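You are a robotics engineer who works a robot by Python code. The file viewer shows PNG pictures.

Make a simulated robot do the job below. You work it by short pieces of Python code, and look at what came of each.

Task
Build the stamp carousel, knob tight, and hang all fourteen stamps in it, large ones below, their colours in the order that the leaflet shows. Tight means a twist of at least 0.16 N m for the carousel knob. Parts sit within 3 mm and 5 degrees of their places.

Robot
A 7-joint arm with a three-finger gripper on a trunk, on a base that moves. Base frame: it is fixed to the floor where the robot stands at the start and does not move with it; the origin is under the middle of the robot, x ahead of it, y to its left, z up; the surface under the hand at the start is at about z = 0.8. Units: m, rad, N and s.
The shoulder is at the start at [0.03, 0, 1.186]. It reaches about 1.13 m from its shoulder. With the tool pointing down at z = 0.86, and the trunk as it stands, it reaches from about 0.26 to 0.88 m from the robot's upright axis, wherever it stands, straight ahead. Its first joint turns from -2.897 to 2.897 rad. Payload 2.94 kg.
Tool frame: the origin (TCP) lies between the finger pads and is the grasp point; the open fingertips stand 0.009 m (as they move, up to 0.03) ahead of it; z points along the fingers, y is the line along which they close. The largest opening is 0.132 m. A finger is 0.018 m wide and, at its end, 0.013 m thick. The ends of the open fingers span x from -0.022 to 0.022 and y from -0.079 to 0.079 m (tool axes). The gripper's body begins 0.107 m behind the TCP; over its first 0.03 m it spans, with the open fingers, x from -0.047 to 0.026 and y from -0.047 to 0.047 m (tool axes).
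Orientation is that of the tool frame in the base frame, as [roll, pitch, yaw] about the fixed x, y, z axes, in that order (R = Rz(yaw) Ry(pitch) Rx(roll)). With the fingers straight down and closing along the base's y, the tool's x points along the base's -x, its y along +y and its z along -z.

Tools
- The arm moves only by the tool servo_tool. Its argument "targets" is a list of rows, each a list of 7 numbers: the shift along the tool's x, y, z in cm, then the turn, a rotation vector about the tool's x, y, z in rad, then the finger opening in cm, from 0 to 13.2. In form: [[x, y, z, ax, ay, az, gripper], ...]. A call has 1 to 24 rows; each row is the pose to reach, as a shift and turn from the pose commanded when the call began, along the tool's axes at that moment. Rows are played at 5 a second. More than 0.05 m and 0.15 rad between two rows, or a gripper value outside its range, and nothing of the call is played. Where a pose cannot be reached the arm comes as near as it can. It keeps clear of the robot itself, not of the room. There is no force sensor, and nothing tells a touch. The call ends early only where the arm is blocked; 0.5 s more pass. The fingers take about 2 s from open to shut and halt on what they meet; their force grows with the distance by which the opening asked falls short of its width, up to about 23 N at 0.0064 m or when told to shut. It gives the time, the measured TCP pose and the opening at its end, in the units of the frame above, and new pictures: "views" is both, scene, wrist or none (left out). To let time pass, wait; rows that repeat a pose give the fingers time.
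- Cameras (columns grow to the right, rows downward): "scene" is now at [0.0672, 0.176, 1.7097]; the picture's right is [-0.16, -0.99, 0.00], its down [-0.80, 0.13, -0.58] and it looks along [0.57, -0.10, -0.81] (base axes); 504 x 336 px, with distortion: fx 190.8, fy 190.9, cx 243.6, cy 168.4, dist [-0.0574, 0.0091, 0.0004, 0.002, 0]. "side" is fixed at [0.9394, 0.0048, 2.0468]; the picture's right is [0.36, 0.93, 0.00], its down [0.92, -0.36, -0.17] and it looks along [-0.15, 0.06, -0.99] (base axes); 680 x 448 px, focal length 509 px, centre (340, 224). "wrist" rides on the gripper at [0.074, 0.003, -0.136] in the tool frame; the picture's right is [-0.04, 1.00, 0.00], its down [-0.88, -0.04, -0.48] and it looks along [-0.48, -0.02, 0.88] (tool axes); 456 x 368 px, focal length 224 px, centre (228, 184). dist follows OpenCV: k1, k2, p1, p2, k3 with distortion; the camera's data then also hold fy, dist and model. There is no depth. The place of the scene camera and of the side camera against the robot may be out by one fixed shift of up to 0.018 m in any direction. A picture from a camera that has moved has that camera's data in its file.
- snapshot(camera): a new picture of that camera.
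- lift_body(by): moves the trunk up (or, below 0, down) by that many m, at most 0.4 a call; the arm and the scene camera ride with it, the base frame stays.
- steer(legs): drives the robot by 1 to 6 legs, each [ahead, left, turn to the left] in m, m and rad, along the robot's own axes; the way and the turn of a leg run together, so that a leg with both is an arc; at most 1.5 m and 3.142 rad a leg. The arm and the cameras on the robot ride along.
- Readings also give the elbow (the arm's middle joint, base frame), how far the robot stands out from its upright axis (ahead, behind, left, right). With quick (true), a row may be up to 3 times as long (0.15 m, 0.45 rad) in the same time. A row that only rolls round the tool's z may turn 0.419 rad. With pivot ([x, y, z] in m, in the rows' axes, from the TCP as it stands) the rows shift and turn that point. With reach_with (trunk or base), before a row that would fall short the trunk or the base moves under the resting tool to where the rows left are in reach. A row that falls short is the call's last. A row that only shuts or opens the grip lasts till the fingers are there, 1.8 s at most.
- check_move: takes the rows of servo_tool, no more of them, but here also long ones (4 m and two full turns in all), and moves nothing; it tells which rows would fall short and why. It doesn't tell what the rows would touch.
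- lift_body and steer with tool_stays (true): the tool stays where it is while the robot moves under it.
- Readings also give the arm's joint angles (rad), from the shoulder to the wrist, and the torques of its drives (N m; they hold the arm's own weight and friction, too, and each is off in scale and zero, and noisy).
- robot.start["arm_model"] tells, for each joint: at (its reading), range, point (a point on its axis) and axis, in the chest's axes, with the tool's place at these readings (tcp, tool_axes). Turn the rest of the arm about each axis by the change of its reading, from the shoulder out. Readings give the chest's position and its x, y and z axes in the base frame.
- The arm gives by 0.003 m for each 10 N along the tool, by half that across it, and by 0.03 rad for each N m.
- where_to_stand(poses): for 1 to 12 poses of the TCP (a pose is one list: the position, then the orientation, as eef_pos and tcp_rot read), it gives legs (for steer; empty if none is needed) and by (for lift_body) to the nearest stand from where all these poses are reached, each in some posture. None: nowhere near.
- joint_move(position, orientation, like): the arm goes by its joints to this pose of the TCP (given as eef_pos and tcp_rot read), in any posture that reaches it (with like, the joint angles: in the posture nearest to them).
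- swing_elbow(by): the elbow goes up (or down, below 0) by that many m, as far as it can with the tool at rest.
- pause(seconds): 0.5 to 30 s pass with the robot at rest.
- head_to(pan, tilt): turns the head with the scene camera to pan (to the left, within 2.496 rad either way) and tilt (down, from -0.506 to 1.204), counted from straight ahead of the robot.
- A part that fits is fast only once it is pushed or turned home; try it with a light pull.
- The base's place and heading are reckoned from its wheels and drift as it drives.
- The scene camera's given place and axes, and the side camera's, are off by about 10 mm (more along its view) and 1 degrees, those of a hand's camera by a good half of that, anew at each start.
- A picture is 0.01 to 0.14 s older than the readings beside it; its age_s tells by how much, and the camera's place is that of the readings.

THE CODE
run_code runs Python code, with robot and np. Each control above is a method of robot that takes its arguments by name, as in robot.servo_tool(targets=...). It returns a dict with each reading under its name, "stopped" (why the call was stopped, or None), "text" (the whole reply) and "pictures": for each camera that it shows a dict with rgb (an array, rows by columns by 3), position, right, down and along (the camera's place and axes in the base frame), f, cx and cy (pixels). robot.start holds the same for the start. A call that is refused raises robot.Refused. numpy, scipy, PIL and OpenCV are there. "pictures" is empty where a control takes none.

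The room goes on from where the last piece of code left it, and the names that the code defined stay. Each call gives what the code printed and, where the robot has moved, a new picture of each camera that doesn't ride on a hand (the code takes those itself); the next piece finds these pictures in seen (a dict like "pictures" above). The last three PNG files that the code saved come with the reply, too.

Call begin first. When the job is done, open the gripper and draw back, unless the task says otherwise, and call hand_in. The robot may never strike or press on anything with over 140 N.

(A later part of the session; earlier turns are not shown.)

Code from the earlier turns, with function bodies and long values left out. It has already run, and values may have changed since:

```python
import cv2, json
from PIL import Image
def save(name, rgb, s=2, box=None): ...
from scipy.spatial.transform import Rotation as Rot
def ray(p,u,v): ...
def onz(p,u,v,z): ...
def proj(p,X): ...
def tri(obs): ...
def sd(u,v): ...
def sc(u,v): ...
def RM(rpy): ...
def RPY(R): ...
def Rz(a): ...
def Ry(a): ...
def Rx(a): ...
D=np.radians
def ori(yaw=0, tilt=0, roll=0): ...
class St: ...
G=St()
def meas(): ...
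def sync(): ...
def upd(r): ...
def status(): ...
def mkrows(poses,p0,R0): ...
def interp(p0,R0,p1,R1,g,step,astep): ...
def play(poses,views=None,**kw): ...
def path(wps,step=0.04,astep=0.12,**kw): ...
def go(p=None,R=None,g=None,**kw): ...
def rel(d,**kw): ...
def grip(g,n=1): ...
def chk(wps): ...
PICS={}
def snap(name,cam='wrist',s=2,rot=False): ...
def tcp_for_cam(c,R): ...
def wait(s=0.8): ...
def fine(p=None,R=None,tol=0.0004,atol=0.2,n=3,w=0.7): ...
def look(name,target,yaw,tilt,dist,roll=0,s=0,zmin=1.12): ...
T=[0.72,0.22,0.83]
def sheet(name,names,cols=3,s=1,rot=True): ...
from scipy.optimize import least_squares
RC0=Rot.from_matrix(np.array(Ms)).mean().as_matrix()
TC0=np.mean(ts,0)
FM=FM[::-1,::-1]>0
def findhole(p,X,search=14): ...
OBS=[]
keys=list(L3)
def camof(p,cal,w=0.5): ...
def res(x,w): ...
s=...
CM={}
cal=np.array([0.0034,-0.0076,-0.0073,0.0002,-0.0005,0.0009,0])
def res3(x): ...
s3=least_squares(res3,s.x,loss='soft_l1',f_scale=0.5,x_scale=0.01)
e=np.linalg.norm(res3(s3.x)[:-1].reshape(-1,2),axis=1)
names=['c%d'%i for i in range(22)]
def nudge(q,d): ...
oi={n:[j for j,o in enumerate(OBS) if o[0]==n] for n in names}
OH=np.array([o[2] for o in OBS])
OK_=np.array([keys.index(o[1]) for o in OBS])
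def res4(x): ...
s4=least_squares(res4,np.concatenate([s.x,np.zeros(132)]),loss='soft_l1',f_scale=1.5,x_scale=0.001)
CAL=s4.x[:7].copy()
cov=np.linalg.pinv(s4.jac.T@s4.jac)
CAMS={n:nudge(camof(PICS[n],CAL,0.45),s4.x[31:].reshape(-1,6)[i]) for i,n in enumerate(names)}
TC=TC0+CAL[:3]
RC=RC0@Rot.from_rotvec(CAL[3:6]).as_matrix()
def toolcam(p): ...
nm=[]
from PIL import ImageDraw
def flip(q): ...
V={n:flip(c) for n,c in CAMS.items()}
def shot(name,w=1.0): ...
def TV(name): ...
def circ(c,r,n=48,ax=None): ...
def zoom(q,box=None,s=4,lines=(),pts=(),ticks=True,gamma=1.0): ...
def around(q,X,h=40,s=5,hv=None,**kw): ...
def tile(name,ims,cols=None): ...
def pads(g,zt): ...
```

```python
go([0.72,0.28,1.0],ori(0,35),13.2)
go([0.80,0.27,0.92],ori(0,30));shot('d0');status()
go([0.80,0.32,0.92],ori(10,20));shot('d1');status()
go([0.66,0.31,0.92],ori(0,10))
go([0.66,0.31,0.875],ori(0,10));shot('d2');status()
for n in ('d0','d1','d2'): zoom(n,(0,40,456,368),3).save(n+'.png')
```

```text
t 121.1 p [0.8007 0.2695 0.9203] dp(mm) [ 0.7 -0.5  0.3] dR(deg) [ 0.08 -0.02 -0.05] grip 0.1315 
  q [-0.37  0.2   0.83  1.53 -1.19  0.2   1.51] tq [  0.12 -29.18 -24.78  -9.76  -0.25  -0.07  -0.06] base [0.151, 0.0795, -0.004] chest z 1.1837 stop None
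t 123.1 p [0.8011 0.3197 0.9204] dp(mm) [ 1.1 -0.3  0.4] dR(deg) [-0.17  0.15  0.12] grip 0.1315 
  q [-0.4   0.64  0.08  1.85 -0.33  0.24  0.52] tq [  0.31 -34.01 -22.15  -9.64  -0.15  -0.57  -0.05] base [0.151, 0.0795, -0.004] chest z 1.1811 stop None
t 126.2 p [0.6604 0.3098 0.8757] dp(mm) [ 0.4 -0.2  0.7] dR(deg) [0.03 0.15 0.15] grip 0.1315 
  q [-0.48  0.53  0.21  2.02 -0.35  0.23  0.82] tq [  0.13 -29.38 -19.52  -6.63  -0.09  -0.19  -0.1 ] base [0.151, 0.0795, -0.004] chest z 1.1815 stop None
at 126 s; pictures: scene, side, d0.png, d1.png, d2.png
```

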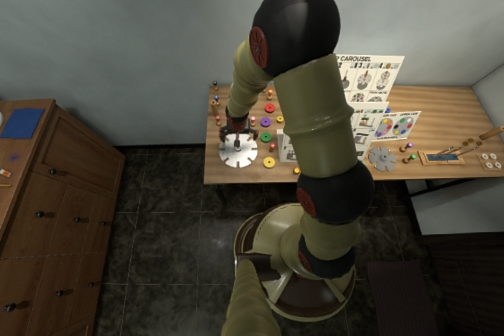

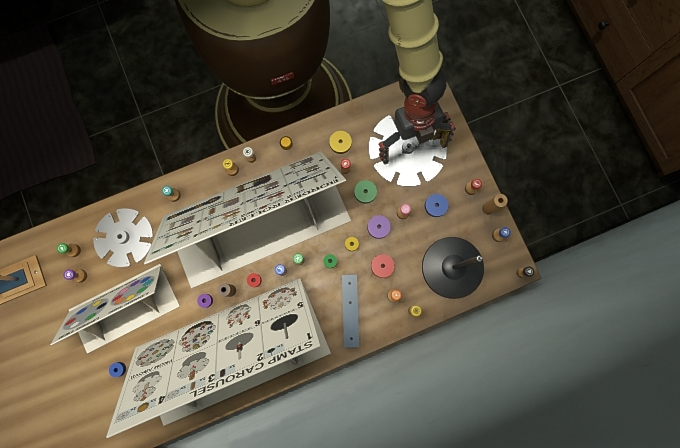

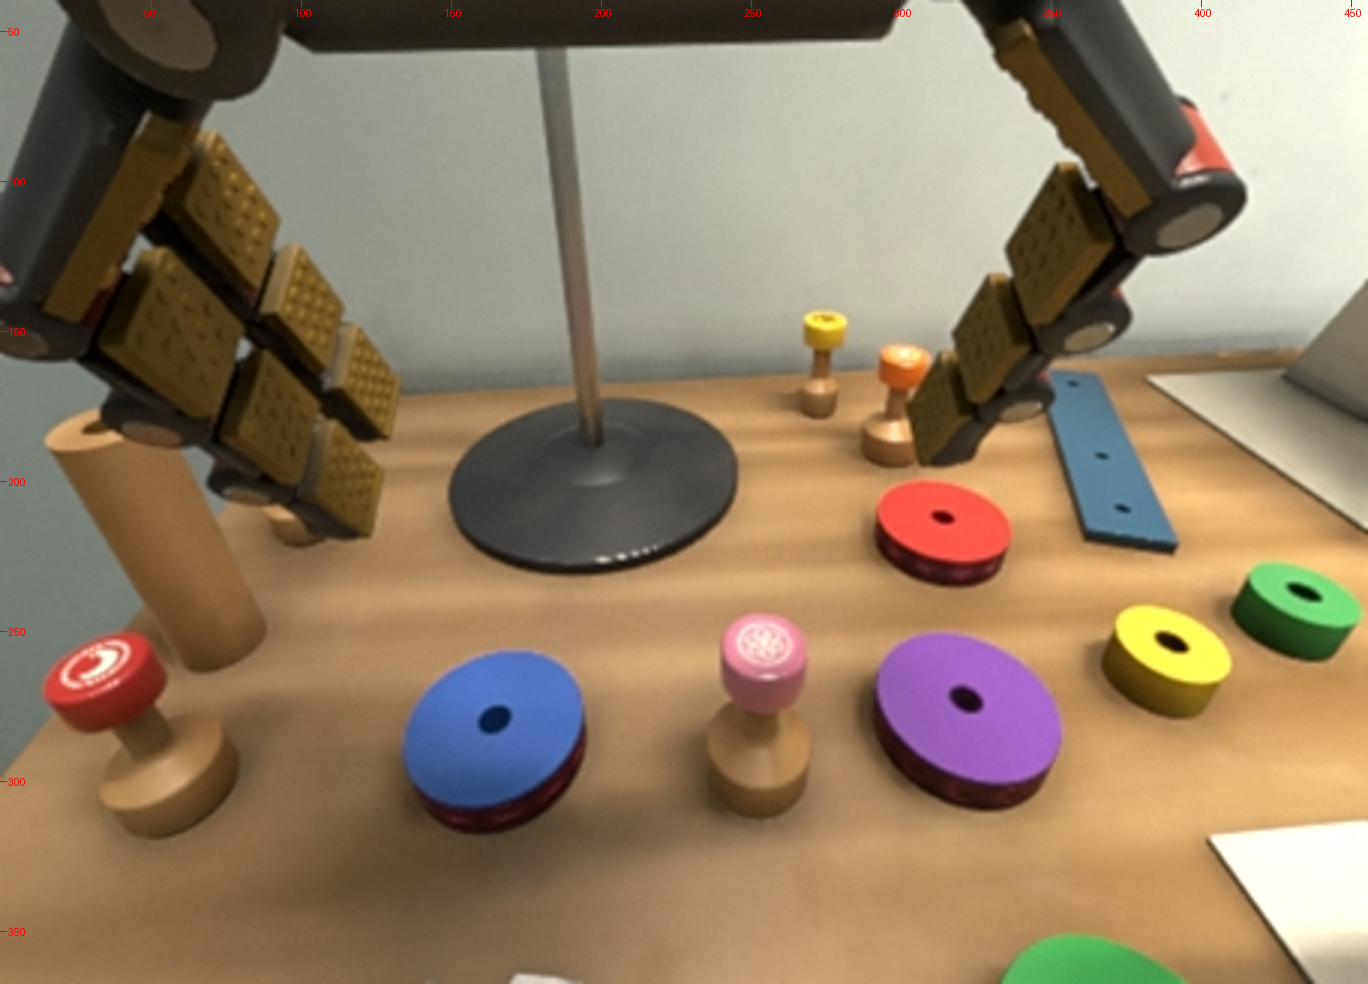

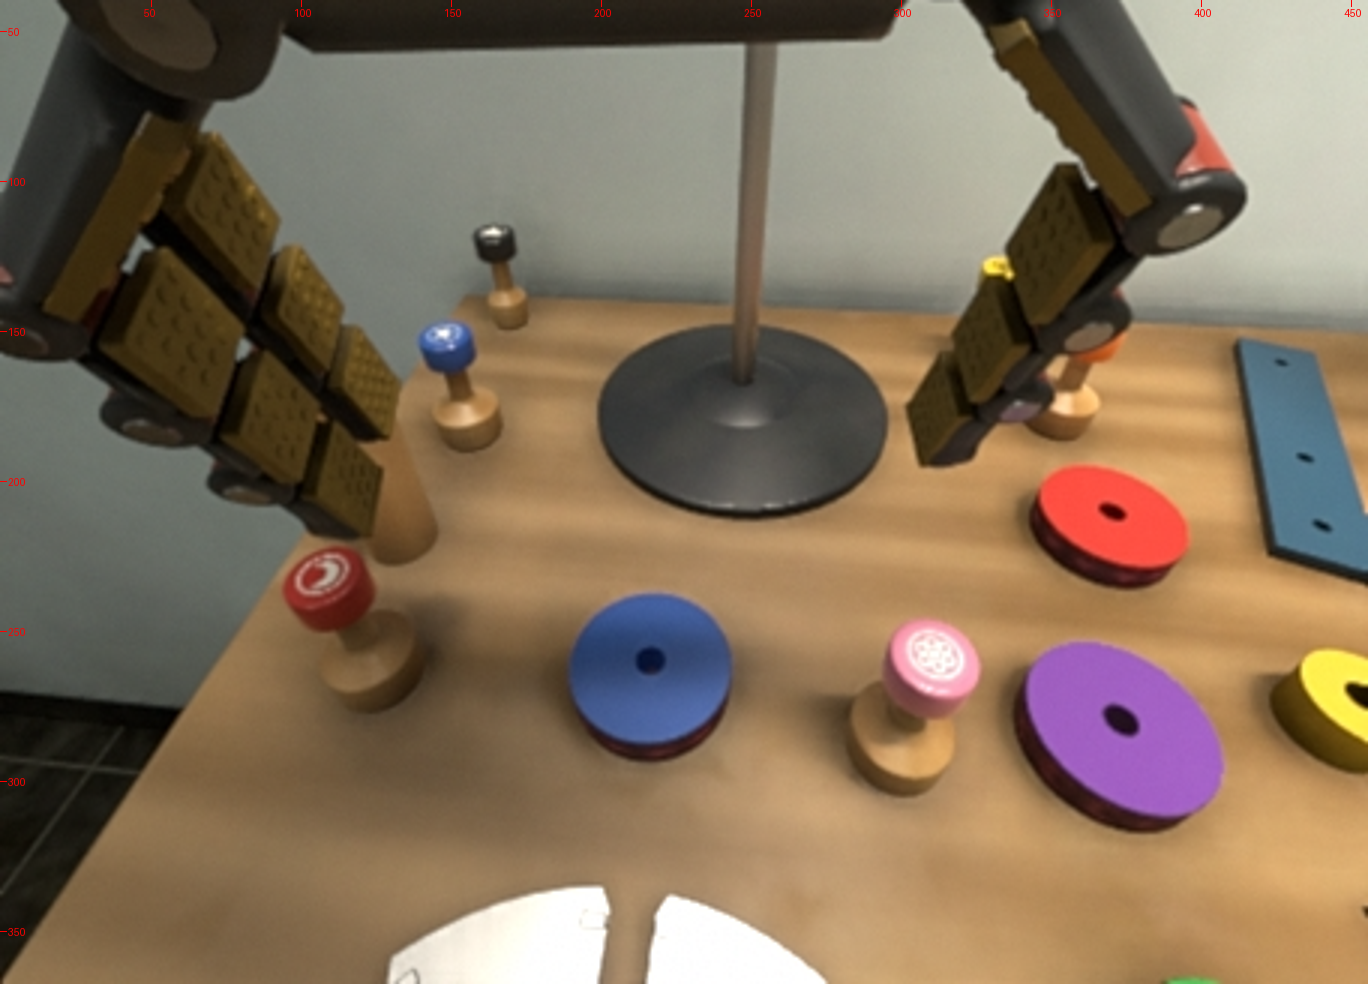

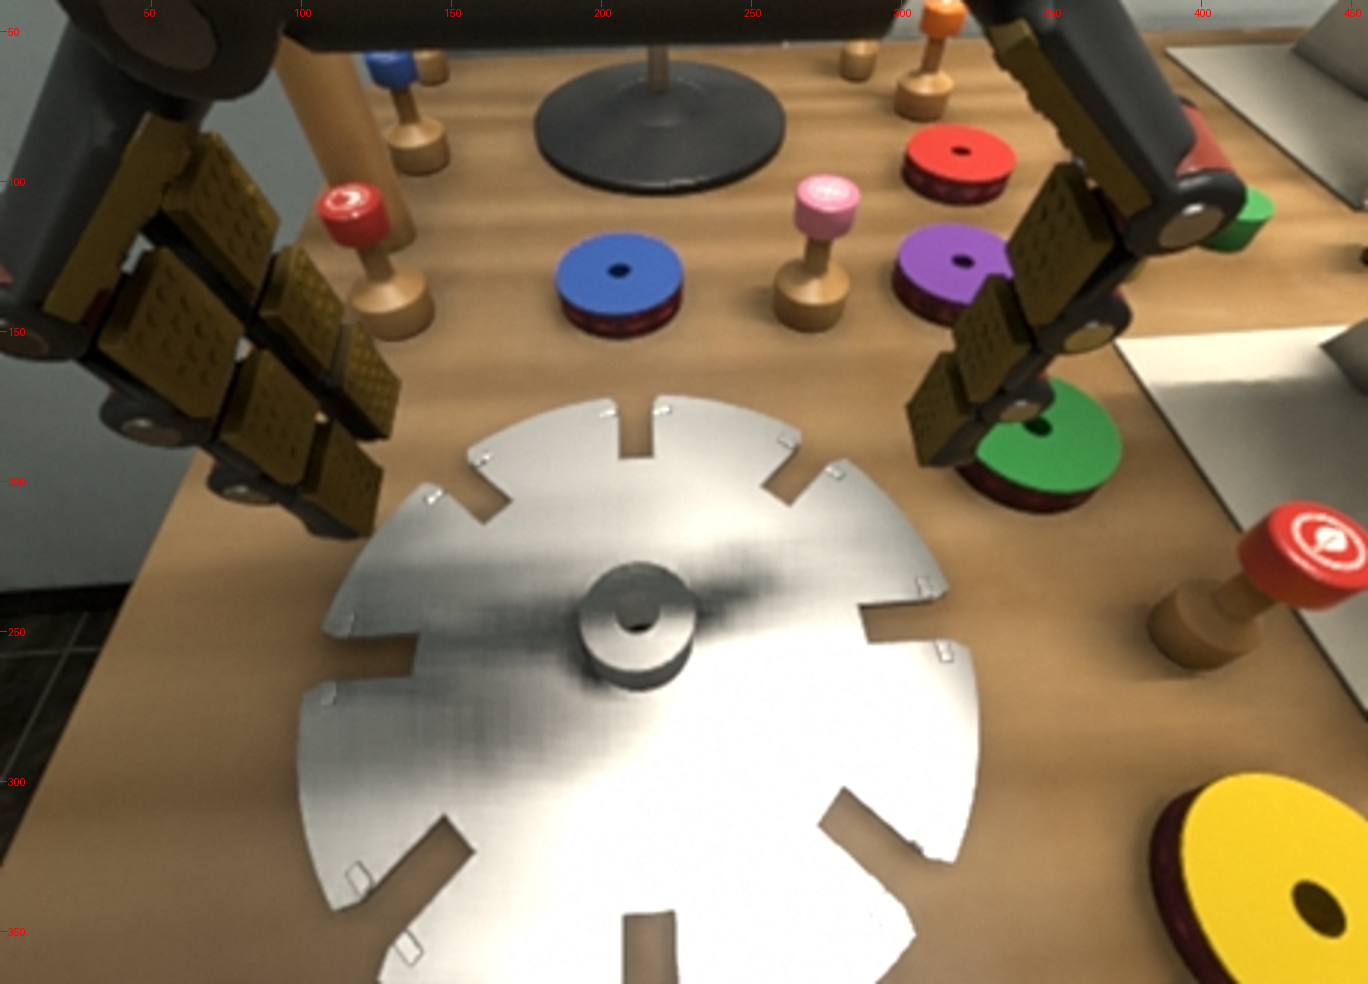

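```python
FMV=FM[::-1,::-1]
def lab(q):
    if '_lab' not in q or q.get('_labid')!=id(q['rgb']):
        im=q['rgb'].astype(np.float32)/255.
        q['_lab']=cv2.GaussianBlur(im*100,(0,0),0.6);q['_labid']=id(q['rgb'])
    return q['_lab']
def samp(im,xy):
    return cv2.remap(im,xy[...,0].astype(np.float32),xy[...,1].astype(np.float32),cv2.INTER_CUBIC,borderMode=cv2.BORDER_REPLICATE)
def edges(q,L,k,mask=None,thr=2.0):
    uv=proj(q,L);t=np.gradient(uv,axis=0);t/=np.linalg.norm(t,axis=1,keepdims=True)+1e-9;n=np.stack([-t[:,1],t[:,0]],1)
    s_=np.arange(-k-0.5,k+0.51,0.25);c=samp(lab(q),uv[:,None]+n[:,None]*s_[None,:,None])
    g=np.linalg.norm(c[:,4:]-c[:,:-4],axis=2);ss=s_[2:-2]
    gw=g*np.exp(-0.5*(ss/(k*1.2))**2);j=np.clip(gw.argmax(1),1,len(ss)-2);I=np.arange(len(uv))
    for _ in range(3): j=np.clip(j+(g[I,j+1]>g[I,j]).astype(int)-(g[I,j-1]>g[I,j]).astype(int),1,len(ss)-2)
    a,b,c_=g[I,j-1],g[I,j],g[I,j+1];off=ss[j]+0.25*np.clip(0.5*(a-c_)/(a-2*b+c_-1e-9),-1,1)
    H,W=q['rgb'].shape[:2]
    ok=(b>thr)&(b>=a)&(b>=c_)&(uv[:,0]>2)&(uv[:,0]<W-3)&(uv[:,1]>2)&(uv[:,1]<H-3)&((L-q['position'])@q['along']>0.02)
    if mask is not None: ok&=~mask[np.clip(uv[:,1].round().astype(int),0,H-1),np.clip(uv[:,0].round().astype(int),0,W-1)]
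    return uv+n*off[:,None],n,ok
def gmask(q):
    if 'mask' in q: return q['mask']
    g=q.get('gw',0.132)
    if g>0.125: return FMV
    m=np.zeros((368,456),np.uint8);m[:72]=1;tq=flip(toolcam(dict(rgb=m)))
    for sgn,hw in((1,0.023),(-1,0.010)):
        for (za,ya0,ya1,zb,yb0,yb1) in [(0.031,g/2-.001,g/2+.015,-0.05,g/2-.001,g/2+.021),(-0.04,g/2,g/2+.021,-0.11,0.025,0.05)]:
            P=[[x,sgn*y,z] for x in(-hw,hw) for z,ys in((za,(ya0,ya1)),(zb,(yb0,yb1))) for y in ys]
            cv2.fillConvexPoly(m,cv2.convexHull(proj(tq,np.array(P)).round().astype(np.int32)),1)
    q['mask']=m>0;return q['mask']
def fit(fn,x0,views,free=None,ks=(4,3,2,1.5,1.5),prior=None,usemask=True,verbose=True,thr=2.0):
    x=np.array(x0,float);free=list(range(len(x))) if free is None else list(free);xi=x.copy()
    qs=[V[v] if isinstance(v,str) else v for v in views]
    for k in ks:
        E=[[edges(q,L,k,gmask(q) if usemask else None,thr) for L in fn(x,q)] for q in qs]
        def rs(y):
            xx=x.copy();xx[free]=y;o=[]
            for q,e in zip(qs,E):
                for L,(pt,n,ok) in zip(fn(xx,q),e): o.append(((proj(q,L)-pt)*n).sum(1)[ok])
            o.append((y-xi[free])/(0.02 if prior is None else np.array(prior)))
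            return np.concatenate(o)
        s=least_squares(rs,x[free],loss='cauchy',f_scale=max(0.35,k/4),x_scale=0.001);x[free]=s.x
    r_=s.fun[:-len(free)]
    if verbose: print('fit',x.round(4),'n',len(r_),'med',np.median(np.abs(r_)).round(2),'in',(np.abs(r_)<0.7).mean().round(2))
    fit.q=(len(r_),(np.abs(r_)<0.7).mean())
    return x
def basis(q,c,ax=(0,0,1)):
    ax=np.array(ax,float);ax/=np.linalg.norm(ax);d=q['position']-np.array(c);d=d-ax*(d@ax);L=np.linalg.norm(d);e1=d/L;return e1,np.cross(ax,e1),ax,L
def arc(q,c,r,a0,a1,n=14,ax=(0,0,1)):
    e1,e2,ax,L=basis(q,c,ax);a=D(np.linspace(a0,a1,n));return np.array(c)+r*(np.cos(a)[:,None]*e1+np.sin(a)[:,None]*e2)
def sides(q,c,r,h0,h1,n=6,ax=(0,0,1)):
    e1,e2,ax,L=basis(q,c,ax);ca=min(r/L,0.999);sa=np.sqrt(1-ca*ca);h=np.linspace(h0,h1,n)[:,None]
    return [np.array(c)+r*(ca*e1+s_*sa*e2)+h*ax for s_ in(1,-1)]
Z=np.array([0,0,1.])
# disc: x,y,ztop,phi,R,rslot,halfwidth
def disc_fn(N):
    def fn(x,q):
        c=np.array(x[:3]);o=[]
        for i in range(N):
            a=x[3]+i*2*np.pi/N;e=np.array([np.cos(a),np.sin(a),0]);t=np.array([-e[1],e[0],0])
            rr=np.linspace(x[5]+0.003,x[4]-0.007,5)[:,None]
            o+=[c+rr*e+x[6]*t,c+rr*e-x[6]*t,c+x[5]*e+np.linspace(-.003,.003,3)[:,None]*t]
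            b=a+np.linspace(0.17,2*np.pi/N-0.17,7);o.append(c+x[4]*np.stack([np.cos(b),np.sin(b),0*b],1))
        return o
    return fn
for uv in [(211.5,192),(139,257),(287,247),(215,343),(211,171)]: print(onz(V['d2'],*uv,0.807))
BD=fit(disc_fn(8),[0.6375,0.3147,0.807,0.02,0.1,0.074,0.006],['d2','c10','c13','c14','c15','c16','c17','c18','c19','c20'],ks=(6,4,3,2,1.5),prior=[.02,.02,.02,1,.02,.02,.02])
def hub_fn(x,q):
    c=np.array(x[:3]);return [arc(q,c,x[3],0,360,24),arc(q,c,x[4],0,360,16)]
HB=fit(hub_fn,[0.6375,0.3147,0.824,0.015,0.0055],['d2','c11','c19','c20','c10','c13'],ks=(3,2,1.5,1.5))
def pick(*a):
    X,e=tri([(V[n],u,v) for n,u,v in a]);print(X,e);return X
pk=pick(('d0',254,254),('d1',311,259),('d2',275,103))
rd=pick(('d0',32,259),('d1',107,230),('d2',117,106))
zoom('d2',(80,150,340,368),4,[(L,'cyan') for L in disc_fn(8)(BD,V['d2'])+hub_fn(HB,V['d2'])]).save('o.png')
```

```text
[0.7033 0.3166 0.807 ]
[0.6348 0.3804 0.807 ]
[0.6384 0.2478 0.807 ]
[0.5699 0.3134 0.807 ]
[0.7337 0.3173 0.807 ]
fit [0.6375 0.3146 0.8048 0.0263 0.0985 0.0679 0.0062] n 1439 med 0.21 in 0.95
fit [0.6378 0.3148 0.8234 0.0162 0.0058] n 208 med 0.21 in 0.88
[0.7859 0.2415 0.8602] [0.0006, 0.0004, 0.0004]
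[0.7916 0.4221 0.8595] [0.0008, 0.0008, 0.0015]
at 126 s; pictures: o.png
```

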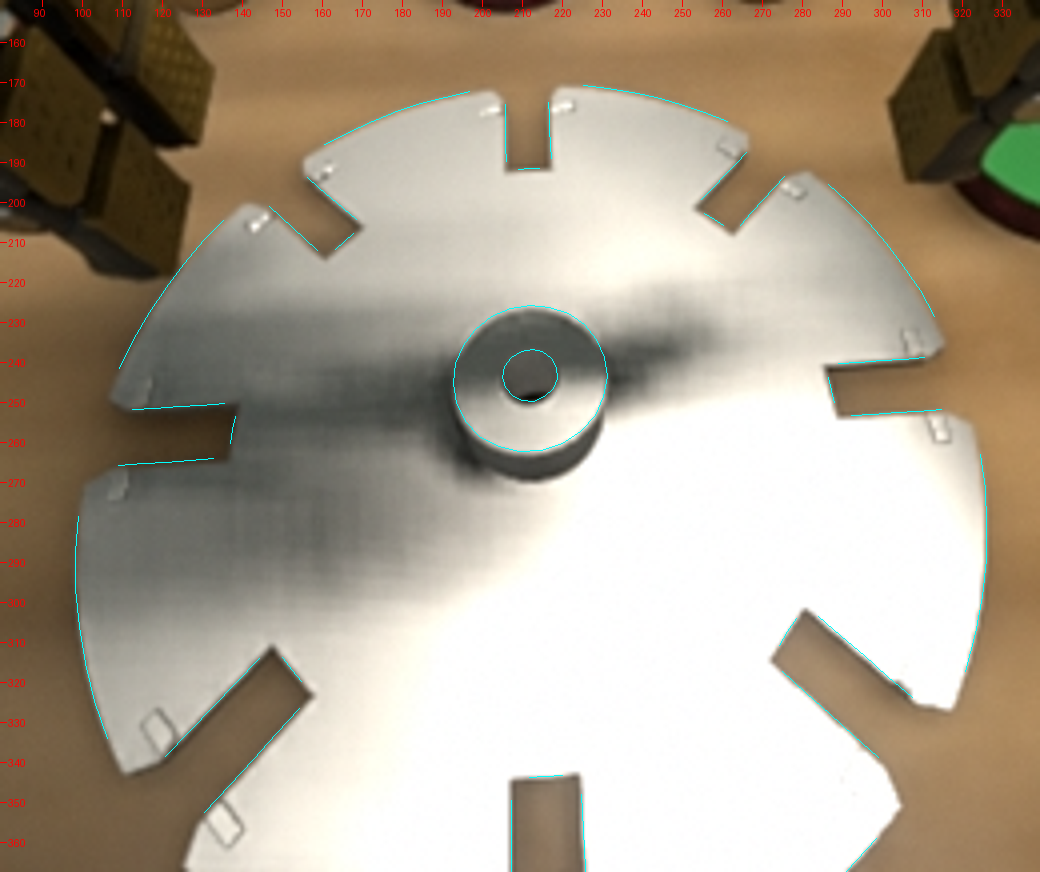

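```python
# stamp: x,y,z0, rb,hb, hc(cone top), rn, hh(head bottom), rh, H
def stamp_fn(x,q,ax=(0,0,1)):
    c=np.array(x[:3]);rb,hb,hc,rn,hh,rh,H=x[3:10];A=np.array(ax,float)
    o=[arc(q,c,rb,-70,70,10,ax),*sides(q,c,rb,0.002,hb-0.002,4,ax),arc(q,c+A*H,rh-0.001,115,245,10,ax),*sides(q,c,rh,hh+0.003,H-0.003,4,ax),arc(q,c+A*(hh+0.0005),rh-0.0003,-70,70,10,ax)]
    return o
def stamp_fn2(x,q):
    c=np.array(x[:3]);rb,hb,hc,rn,hh,rh,H=x[3:10]
    return stamp_fn(x,q)+sides(q,c,rn,hc+0.002,hc+0.010,4)+[arc(q,c+Z*hb,rb,-70,70,10)]
SL=[0.015,0.014,0.02,0.0045,0.043,0.011,0.057]
xp=fit(stamp_fn2,[0.7859,0.2415,0.803]+SL,['d0','d1','d2','c21','c11','c19','c20'],ks=(3,2,1.5,1.5),prior=[.005]*10)
yl=pick(('d0',274,146),('d1',332,129),('c21',269,166))
xy_=fit(stamp_fn2,[*yl[:2],0.803,0.011,0.013,0.02,0.0045,0.043,0.011,0.057],['d0','c21','c11','g8'],ks=(3,2,1.5,1.5),prior=[.005]*10)
def wire(x,q):
    c=np.array(x[:3]);rb,hb,hc,rn,hh,rh,H=x[3:10]
    return [(L,'cyan') for L in stamp_fn2(x,q)+[arc(q,c+Z*hc,rn,-90,90)]]
ims=[around(n,xp[:3]+Z*0.03,30,6,hv=42,lines=wire(xp,V[n])) for n in ('d0','d2','c21')]+[around('d0',xy_[:3]+Z*0.03,20,9,hv=28,lines=wire(xy_,V['d0']))]
ims+=[around(n,xp[:3]+Z*0.03,30,6,hv=42) for n in ('d0','d2','c21')]+[around('d0',xy_[:3]+Z*0.03,20,9,hv=28)]
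tile('o.png',ims,4)
```

```text
fit [0.7871 0.2409 0.8009 0.0154 0.0156 0.02   0.0053 0.044  0.0116 0.0588] n 419 med 0.22 in 0.89
[1.044  0.1686 0.8442] [0.0028, 0.0005, 0.0024]
fit [1.0144 0.174  0.8128 0.0032 0.0102 0.02   0.0052 0.0443 0.0108 0.057 ] n 202 med 0.2 in 0.94
at 126 s; pictures: o.png
```

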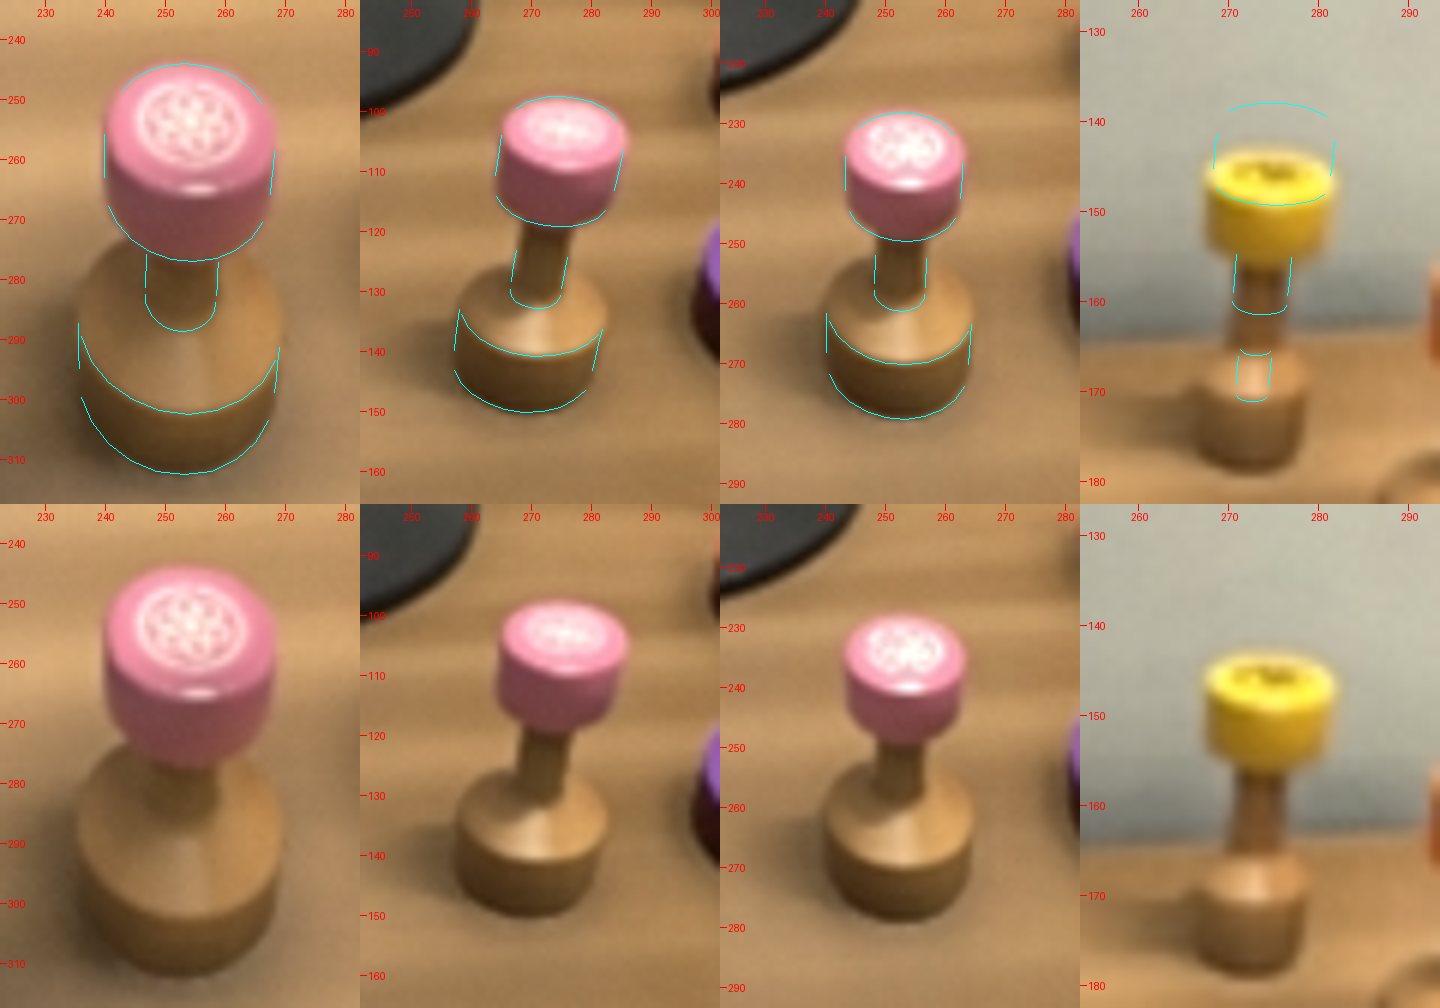

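```python
go([0.70,0.30,1.0],ori(10,10))
go([0.84,0.29,1.05],ori(10,35));shot('e0');status()
go([0.84,0.29,1.14],ori(10,20))
go([0.93,0.30,1.10],ori(15,20));shot('e1');status()
go([0.94,0.30,1.11],ori(-45,10));shot('e2');status()
go([0.94,0.30,1.11],ori(70,5));shot('e3');status()
tile('o.png',[around(n,[0.955,0.297,1.03],50,4,hv=75) for n in('e0','e1','e2','e3')]+[zoom(n,(30,50,430,368),1) for n in('e0','e1','e2','e3')],4)
```

```text
t 130.9 p [0.8413 0.288  1.0478] dp(mm) [ 1.3 -2.  -2.2] dR(deg) [ 0.05  0.17 -0.12] grip 0.1315 
  q [-0.34  0.34  0.27  1.83 -0.78  0.13  0.92] tq [  0.37 -29.84 -23.03 -11.12  -0.16  -0.73  -0.08] base [0.151, 0.0795, -0.004] chest z 1.1863 stop None
t 135.1 p [0.9294 0.2989 1.0993] dp(mm) [-0.6 -1.1 -0.7] dR(deg) [ 0.1  -0.03  0.02] grip 0.1315 
  q [-0.28  0.68 -0.08  1.48 -0.01  0.7   0.03] tq [  0.05 -38.64 -25.53 -13.3    0.03  -0.71  -0.12] base [0.151, 0.0795, -0.004] chest z 1.1867 stop None
t 138.4 p [0.9388 0.2992 1.11  ] dp(mm) [-1.2 -0.8  0. ] dR(deg) [-0.32 -0.12  0.25] grip 0.1315 
  q [-0.34  0.88 -0.14  1.14 -0.18  1.18  1.18] tq [ -0.01 -42.21 -26.84 -13.42  -0.45  -0.13  -0.1 ] base [0.151, 0.0795, -0.004] chest z 1.1887 stop None
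t 143.8 p [0.9409 0.3006 1.1095] dp(mm) [ 0.9  0.6 -0.5] dR(deg) [-0.1  -0.06  0.16] grip 0.1315 
  q [-0.26  0.88 -0.1   1.08  0.08  1.23 -0.99] tq [  0.07 -42.73 -27.29 -13.34   0.12   0.15  -0.15] base [0.151, 0.0795, -0.004] chest z 1.1887 stop None
at 144 s; pictures: scene, side, o.png
```

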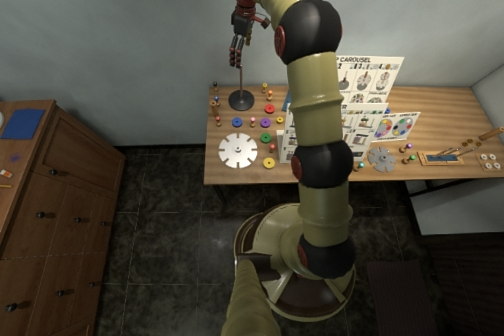

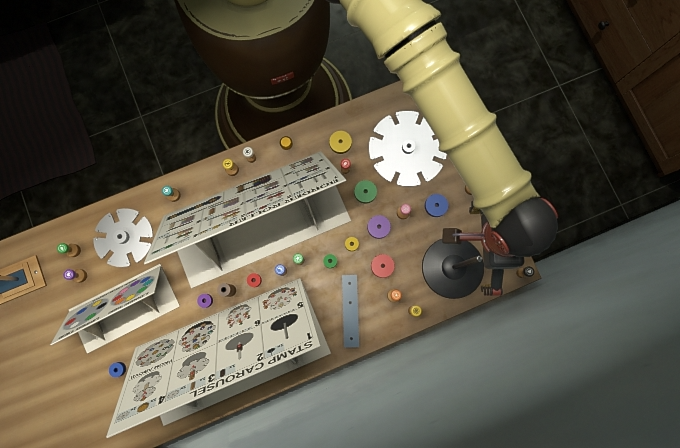

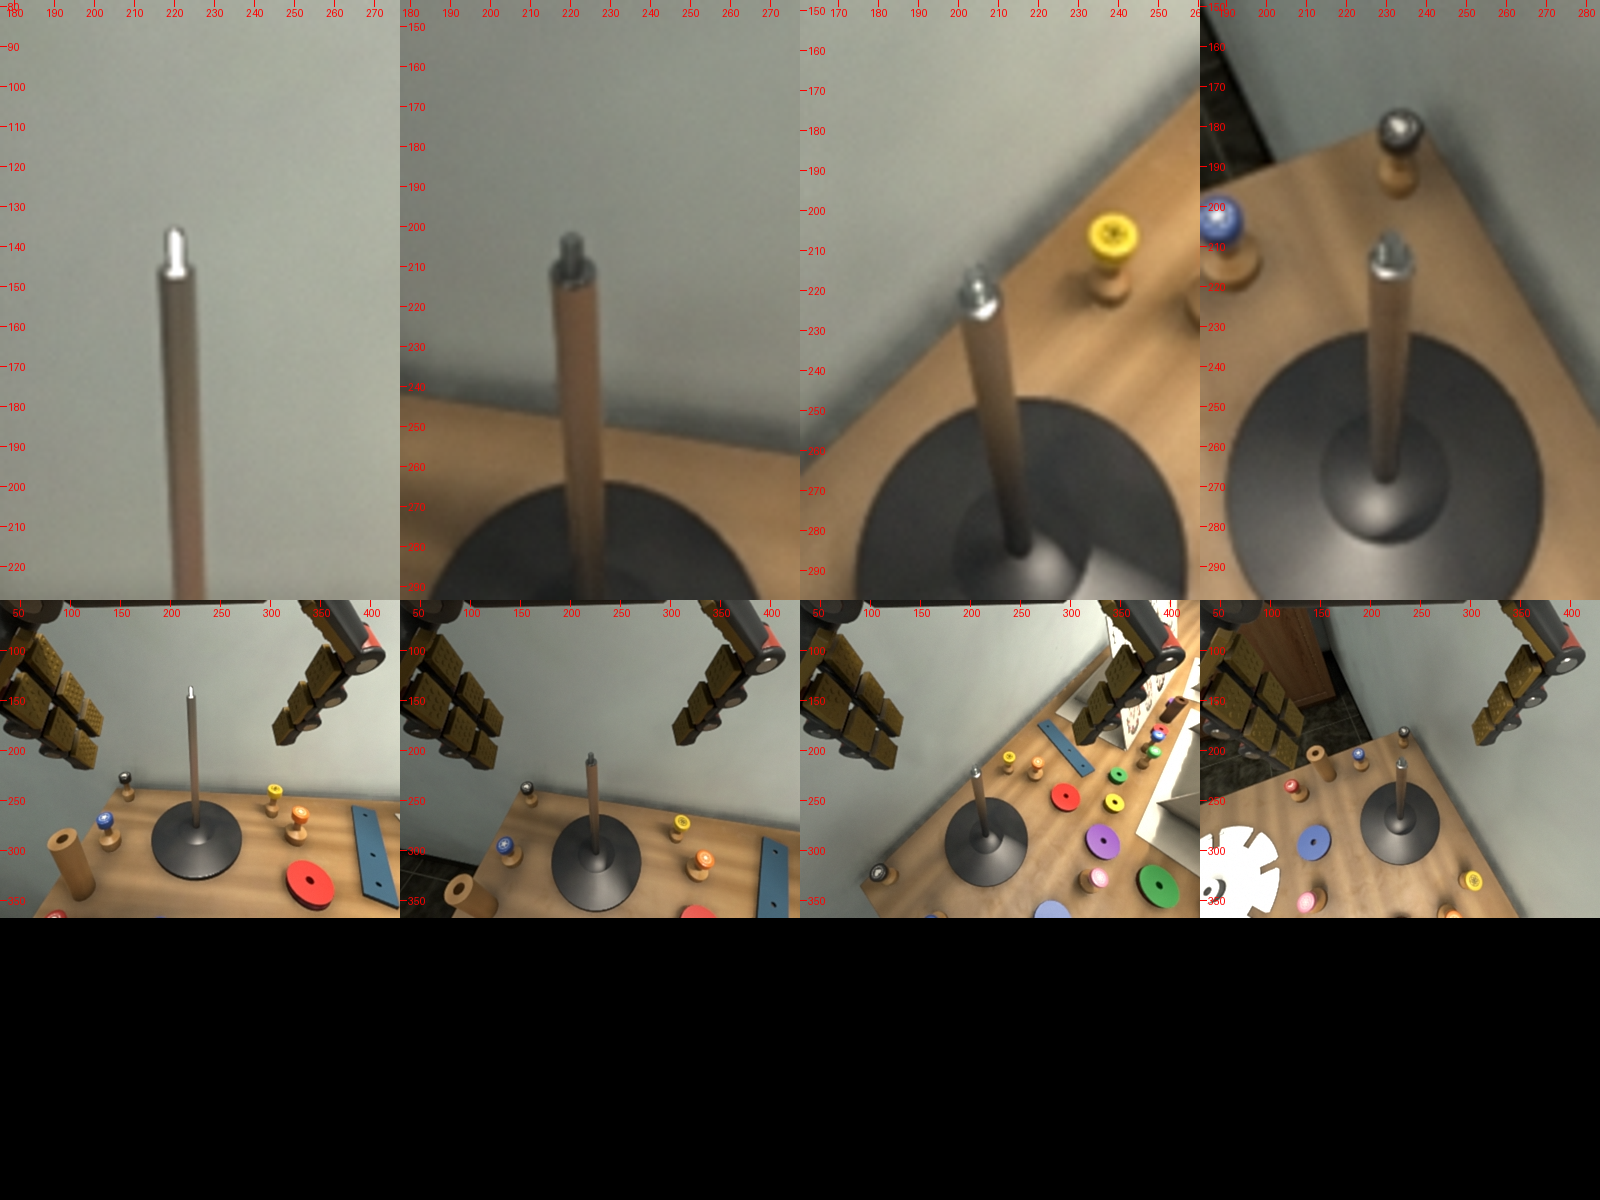

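```python
tip=pick(('e0',220,135),('e1',220.5,203),('e2',204.7,216),('e3',231,208))
sh=pick(('e0',220.4,146.5),('e1',221,212),('e2',205.5,223),('e3',231,214))
bt=pick(('e1',226,306),('e2',215,284),('e3',229.5,266),('d0',196.5,186.5),('d1',247,165.5))
def post_fn(x,q):
    c=np.array([x[0],x[1],0]);return sides(q,c,x[2],0.85,1.02,20)
PO=fit(post_fn,[*sh[:2],0.005],['e0','e1','e2','e3','d0','d1','g8'],ks=(3,2,1.5))
def base_fn(x,q): return [arc(q,x[:3],x[3],100,260,20),arc(q,x[:3]-Z*0.005,x[3],-70,70,20)]
BS=fit(base_fn,[*sh[:2],0.807,0.075],['e0','e1','e2','e3','d0','d1','d2','c10'],ks=(5,3,2,1.5))
def tube_fn(x,q):
    c=np.array(x[:3]);return [*sides(q,c,x[3],0.005,x[4]-0.005,8),arc(q,c+Z*x[4],x[3],100,260,10),arc(q,c,x[3],-70,70,8),arc(q,c+Z*x[4],x[5],0,360,12)]
tt=pick(('e0',93,289),('e1',91,338),('e3',145,203))
TL=fit(tube_fn,[*tt[:2],0.8015,0.014,tt[2]-0.8015,0.0058],['e0','e1','e3','c19','c15','c7','c3'],ks=(4,3,2,1.5))
go([0.85,0.25,1.22],ori(0,0))
go([0.81,-0.12,1.2],ori(-60,0));shot('f0');status()
go([0.81,-0.17,1.13],ori(-90,-10));shot('f1');status()
go([0.88,-0.16,1.13],ori(0,-15));shot('f2');status()
tile('o.png',[zoom(n,(0,40,456,368),1.8) for n in('f0','f1','f2')],2)
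```

```text
[0.9541 0.3039 1.0532] [0.0003, 0.0007, 0.0001, 0.0004]
[0.9545 0.304  1.0394] [0.0001, 0.0004, 0.0001, 0.0003]
[0.9526 0.3041 0.8227] [0.0064, 0.003, 0.0022, 0.0008, 0.0009]
fit [0.9546 0.3039 0.0058] n 240 med 0.22 in 0.97
fit [0.9544 0.3039 0.8061 0.0748] n 312 med 0.17 in 0.97
[0.8515 0.4418 0.8993] [0.0001, 0.0008, 0.0008]
fit [0.8513 0.4426 0.8005 0.0147 0.1    0.0058] n 300 med 0.18 in 0.87
t 150.6 p [ 0.8095 -0.1183  1.2007] dp(mm) [-0.5  1.7  0.7] dR(deg) [-0.07  0.    0.09] grip 0.1315 
  q [ 0.3   0.5  -0.01  1.4   0.    1.25  0.74] tq [  0.09 -33.63 -24.24 -13.33   0.03   0.08  -0.15] base [0.151, 0.0795, -0.004] chest z 1.1874 stop None
t 153.2 p [ 0.81   -0.1713  1.1286] dp(mm) [ 0.  -1.3 -1.4] dR(deg) [ 0.26 -0.09 -0.06] grip 0.1315 
  q [0.44 0.61 0.03 1.35 0.17 1.23 1.06] tq [  0.09 -36.52 -25.34 -12.45   0.4    0.21  -0.14] base [0.151, 0.0795, -0.004] chest z 1.1872 stop None
t 158.2 p [ 0.8791 -0.1602  1.1281] dp(mm) [-0.9 -0.2 -1.9] dR(deg) [ 0.25 -0.1   0.14] grip 0.1315 
  q [ 0.3   0.96 -0.07  0.86 -0.07  1.64 -0.3 ] tq [  0.25 -43.32 -27.69 -13.04  -0.18   0.7   -0.18] base [0.151, 0.0795, -0.004] chest z 1.1856 stop None
at 158 s; pictures: scene, side, o.png
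```

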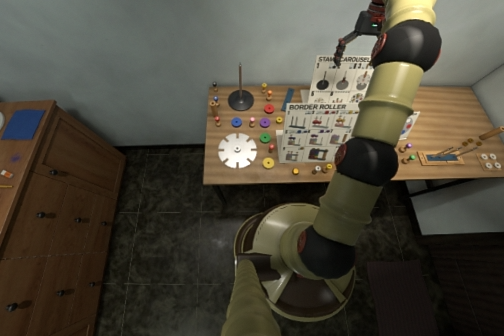

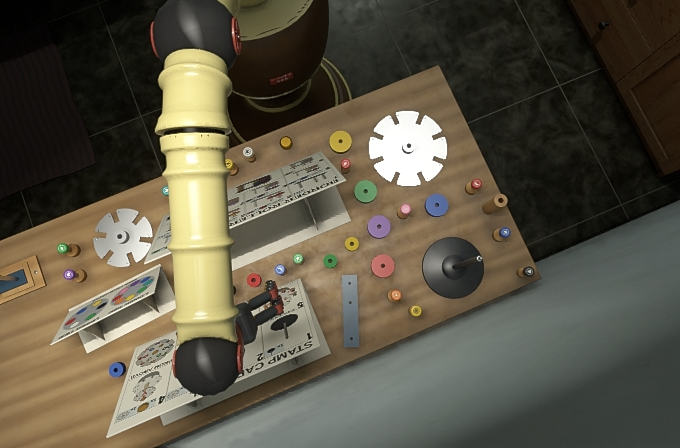

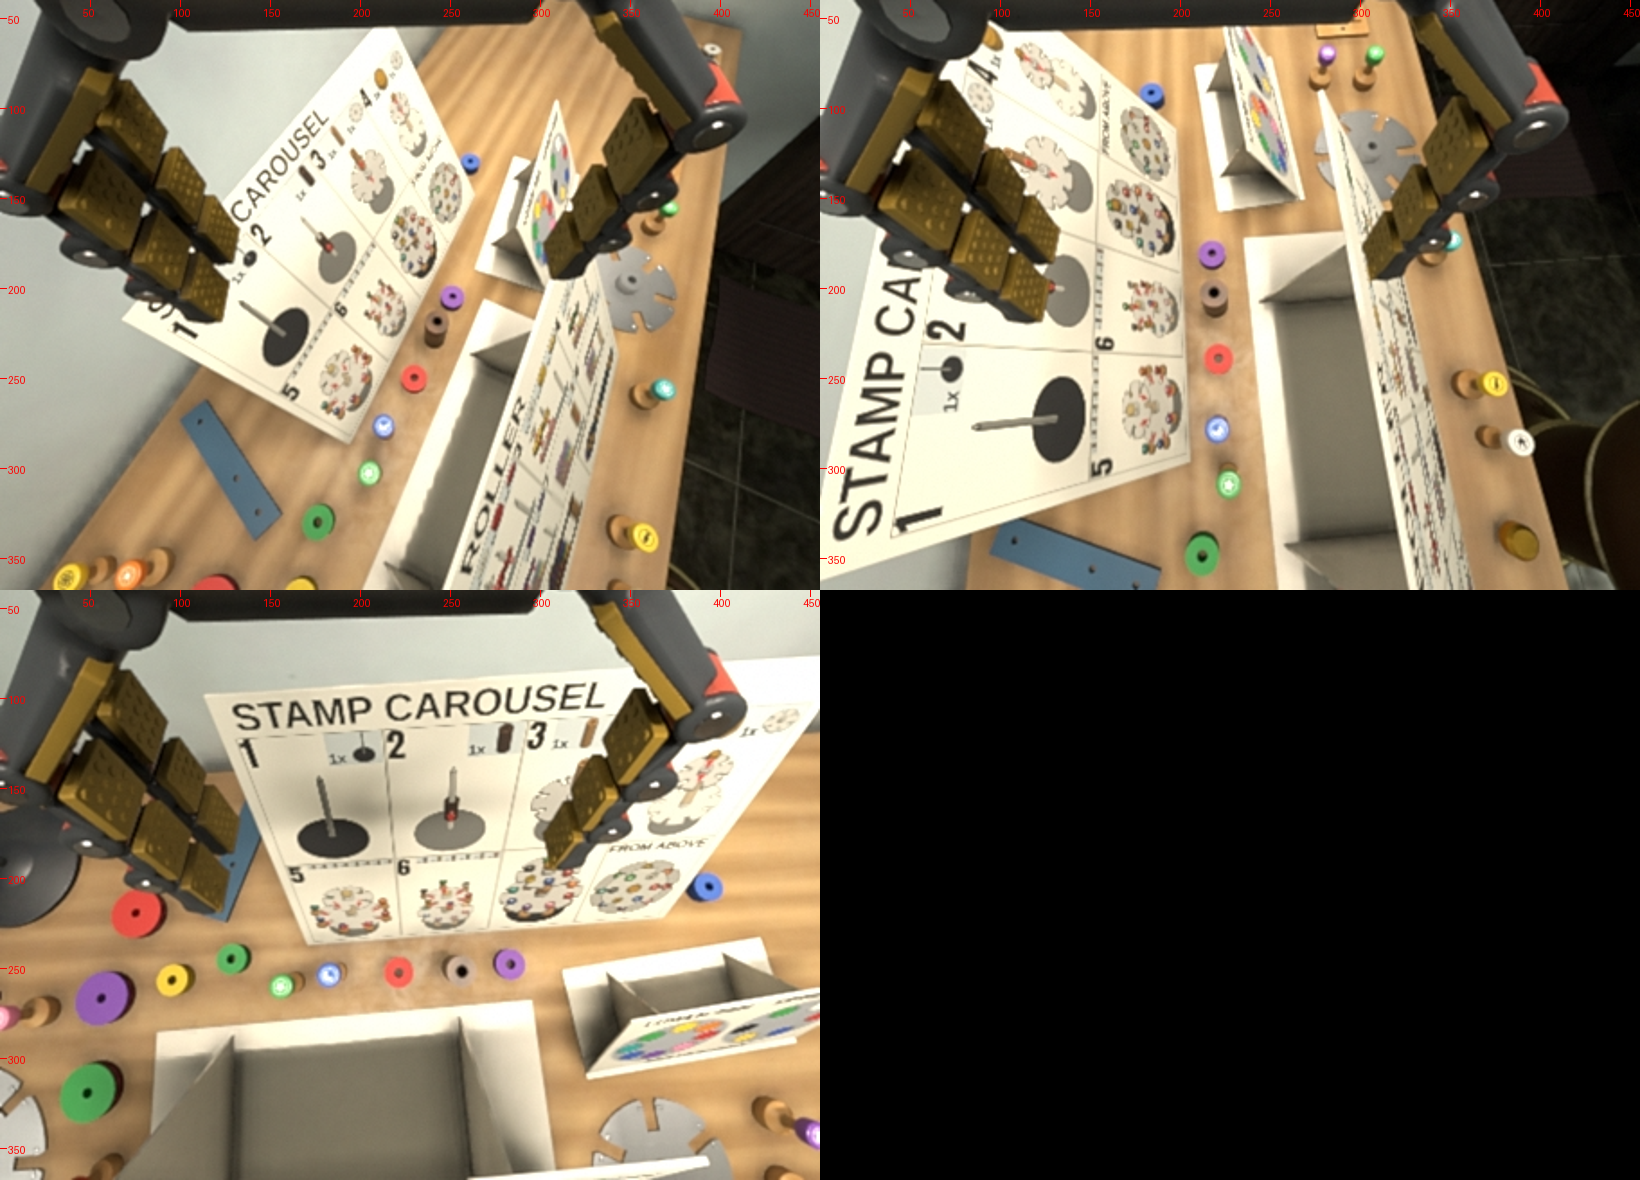

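```python
def F(n,X,Y,ox=0,oy=0,s=1.8,y0=40,x0=0): return (n,(X-ox)/s+x0-0.5,(Y-oy)/s+y0-0.5)
f0=lambda X,Y:F('f0',X,Y);f1=lambda X,Y:F('f1',X,Y,820);f2=lambda X,Y:F('f2',X,Y,0,590)
print('SC botL');pick(f0(350,443),f1(1190,461),f2(307,944))
print('SC botR');pick(f0(474,195),f1(1177,128),f2(663,917))
print('SC topL');pick(f0(122,320),f2(205,694))
print('BR topR');pick(f1(1320,90),f2(708,1157))
print('BR footR');pick(f0(484,300),f1(1244,238),f2(532,1001))
print('card botL');pick(f1(1303,198),f2(588,1078))
print('card topR');pick(f0(556,100),('g8',0,0)) if 0 else None
print('sleeve');ds=pick(f0(436,322),f1(1214,293),f2(461,971))
print('blue');bs=pick(f0(384,427),f1(1217,430),f2(328,974))
print('green');gs=pick(f0(369,473),f1(1228,484),f2(281,986))
TD=fit(tube_fn,[*ds[:2],0.8015,0.014,ds[2]-0.8015,0.0058],['f0','f1','f2'],free=[0,1,3,4,5],ks=(3,2,1.5))
go([0.80,-0.16,1.22],ori(0,0))
go([0.56,-0.05,1.22],ori(0,-10))
go([0.54,-0.03,1.00],ori(0,-10));shot('h0');status()
go([0.54,-0.03,1.00],ori(-50,-10));shot('h1');status()
go([0.53,-0.2,1.02],ori(-70,-5));shot('h2');status()
go([0.56,-0.42,1.02],ori(-60,0));shot('h3');status()
go([0.60,-0.47,1.02],ori(0,-5));shot('h4');status()
tile('o.png',[zoom(n,(0,40,456,368),1.8) for n in('h0','h1','h2','h3','h4')],2)
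```

```text
SC botL
[ 0.8476 -0.0532  0.8185] [0.0009, 0.0003, 0.0011]
SC botR
[ 0.8623 -0.4641  0.8143] [0.0012, 0.0019, 0.0008]
SC topL
[ 0.9981 -0.0464  1.0654] [0.0, 0.0]
BR topR
[ 0.7363 -0.3077  1.0631] [0.0004, 0.0004]
BR footR
[ 0.7769 -0.3033  0.8066] [0.0006, 0.0005, 0.0005]
card botL
[ 0.7    -0.3499  0.8202] [0.0, 0.0]
card topR
sleeve
[ 0.816  -0.2173  0.8747] [0.0005, 0.0005, 0.0001]
blue
[ 0.8168 -0.0848  0.8581] [0.0011, 0.0003, 0.0008]
green
[ 0.8079 -0.0383  0.8613] [0.0005, 0.0004, 0.0003]
fit [ 0.815  -0.2193  0.8015  0.0145  0.0701  0.0052] n 134 med 0.24 in 0.88
t 165.3 p [ 0.5431 -0.0296  1.0008] dp(mm) [3.1 0.4 0.8] dR(deg) [ 0.03 -0.09  0.14] grip 0.1315 
  q [ 0.26  0.1   0.38  2.09 -0.06  0.74 -0.22] tq [  0.08 -20.61 -18.67  -7.85  -0.06   0.5   -0.17] base [0.151, 0.0795, -0.004] chest z 1.1909 stop None
t 169.1 p [ 0.5405 -0.03    0.9997] dp(mm) [ 0.5  0.  -0.3] dR(deg) [-0.03  0.17  0.2 ] grip 0.1315 
  q [0.36 0.08 0.4  2.1  0.13 0.72 0.41] tq [  0.06 -20.32 -18.41  -8.27   0.1    0.35  -0.14] base [0.151, 0.0795, -0.004] chest z 1.1909 stop None
t 171.7 p [ 0.5287 -0.2007  1.0204] dp(mm) [-1.3 -0.7  0.4] dR(deg) [-0.07 -0.18  0.22] grip 0.1315 
  q [0.71 0.14 0.36 1.97 0.07 0.74 0.46] tq [  0.23 -23.31 -20.12  -9.55   0.1    0.23  -0.12] base [0.151, 0.0795, -0.004] chest z 1.1908 stop None
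t 174.5 p [ 0.5587 -0.4246  1.0164] dp(mm) [-1.3 -4.6 -3.6] dR(deg) [ 0.03  0.06 -0.14] grip 0.1315 
  q [0.93 0.47 0.28 1.53 0.   0.86 0.12] tq [  0.39 -34.06 -24.41 -11.12   0.02   0.1   -0.14] base [0.151, 0.0795, -0.004] chest z 1.19 stop None
t 178.6 p [ 0.6009 -0.4706  1.0199] dp(mm) [ 0.9 -0.6 -0.1] dR(deg) [0.32 0.16 0.12] grip 0.1315 
  q [ 0.9   0.66  0.2   1.29 -0.08  1.05 -0.86] tq [  0.1  -38.31 -26.26 -11.57  -0.18   0.34  -0.19] base [0.151, 0.0795, -0.004] chest z 1.1904 stop None
at 179 s; pictures: scene, side, o.png
```

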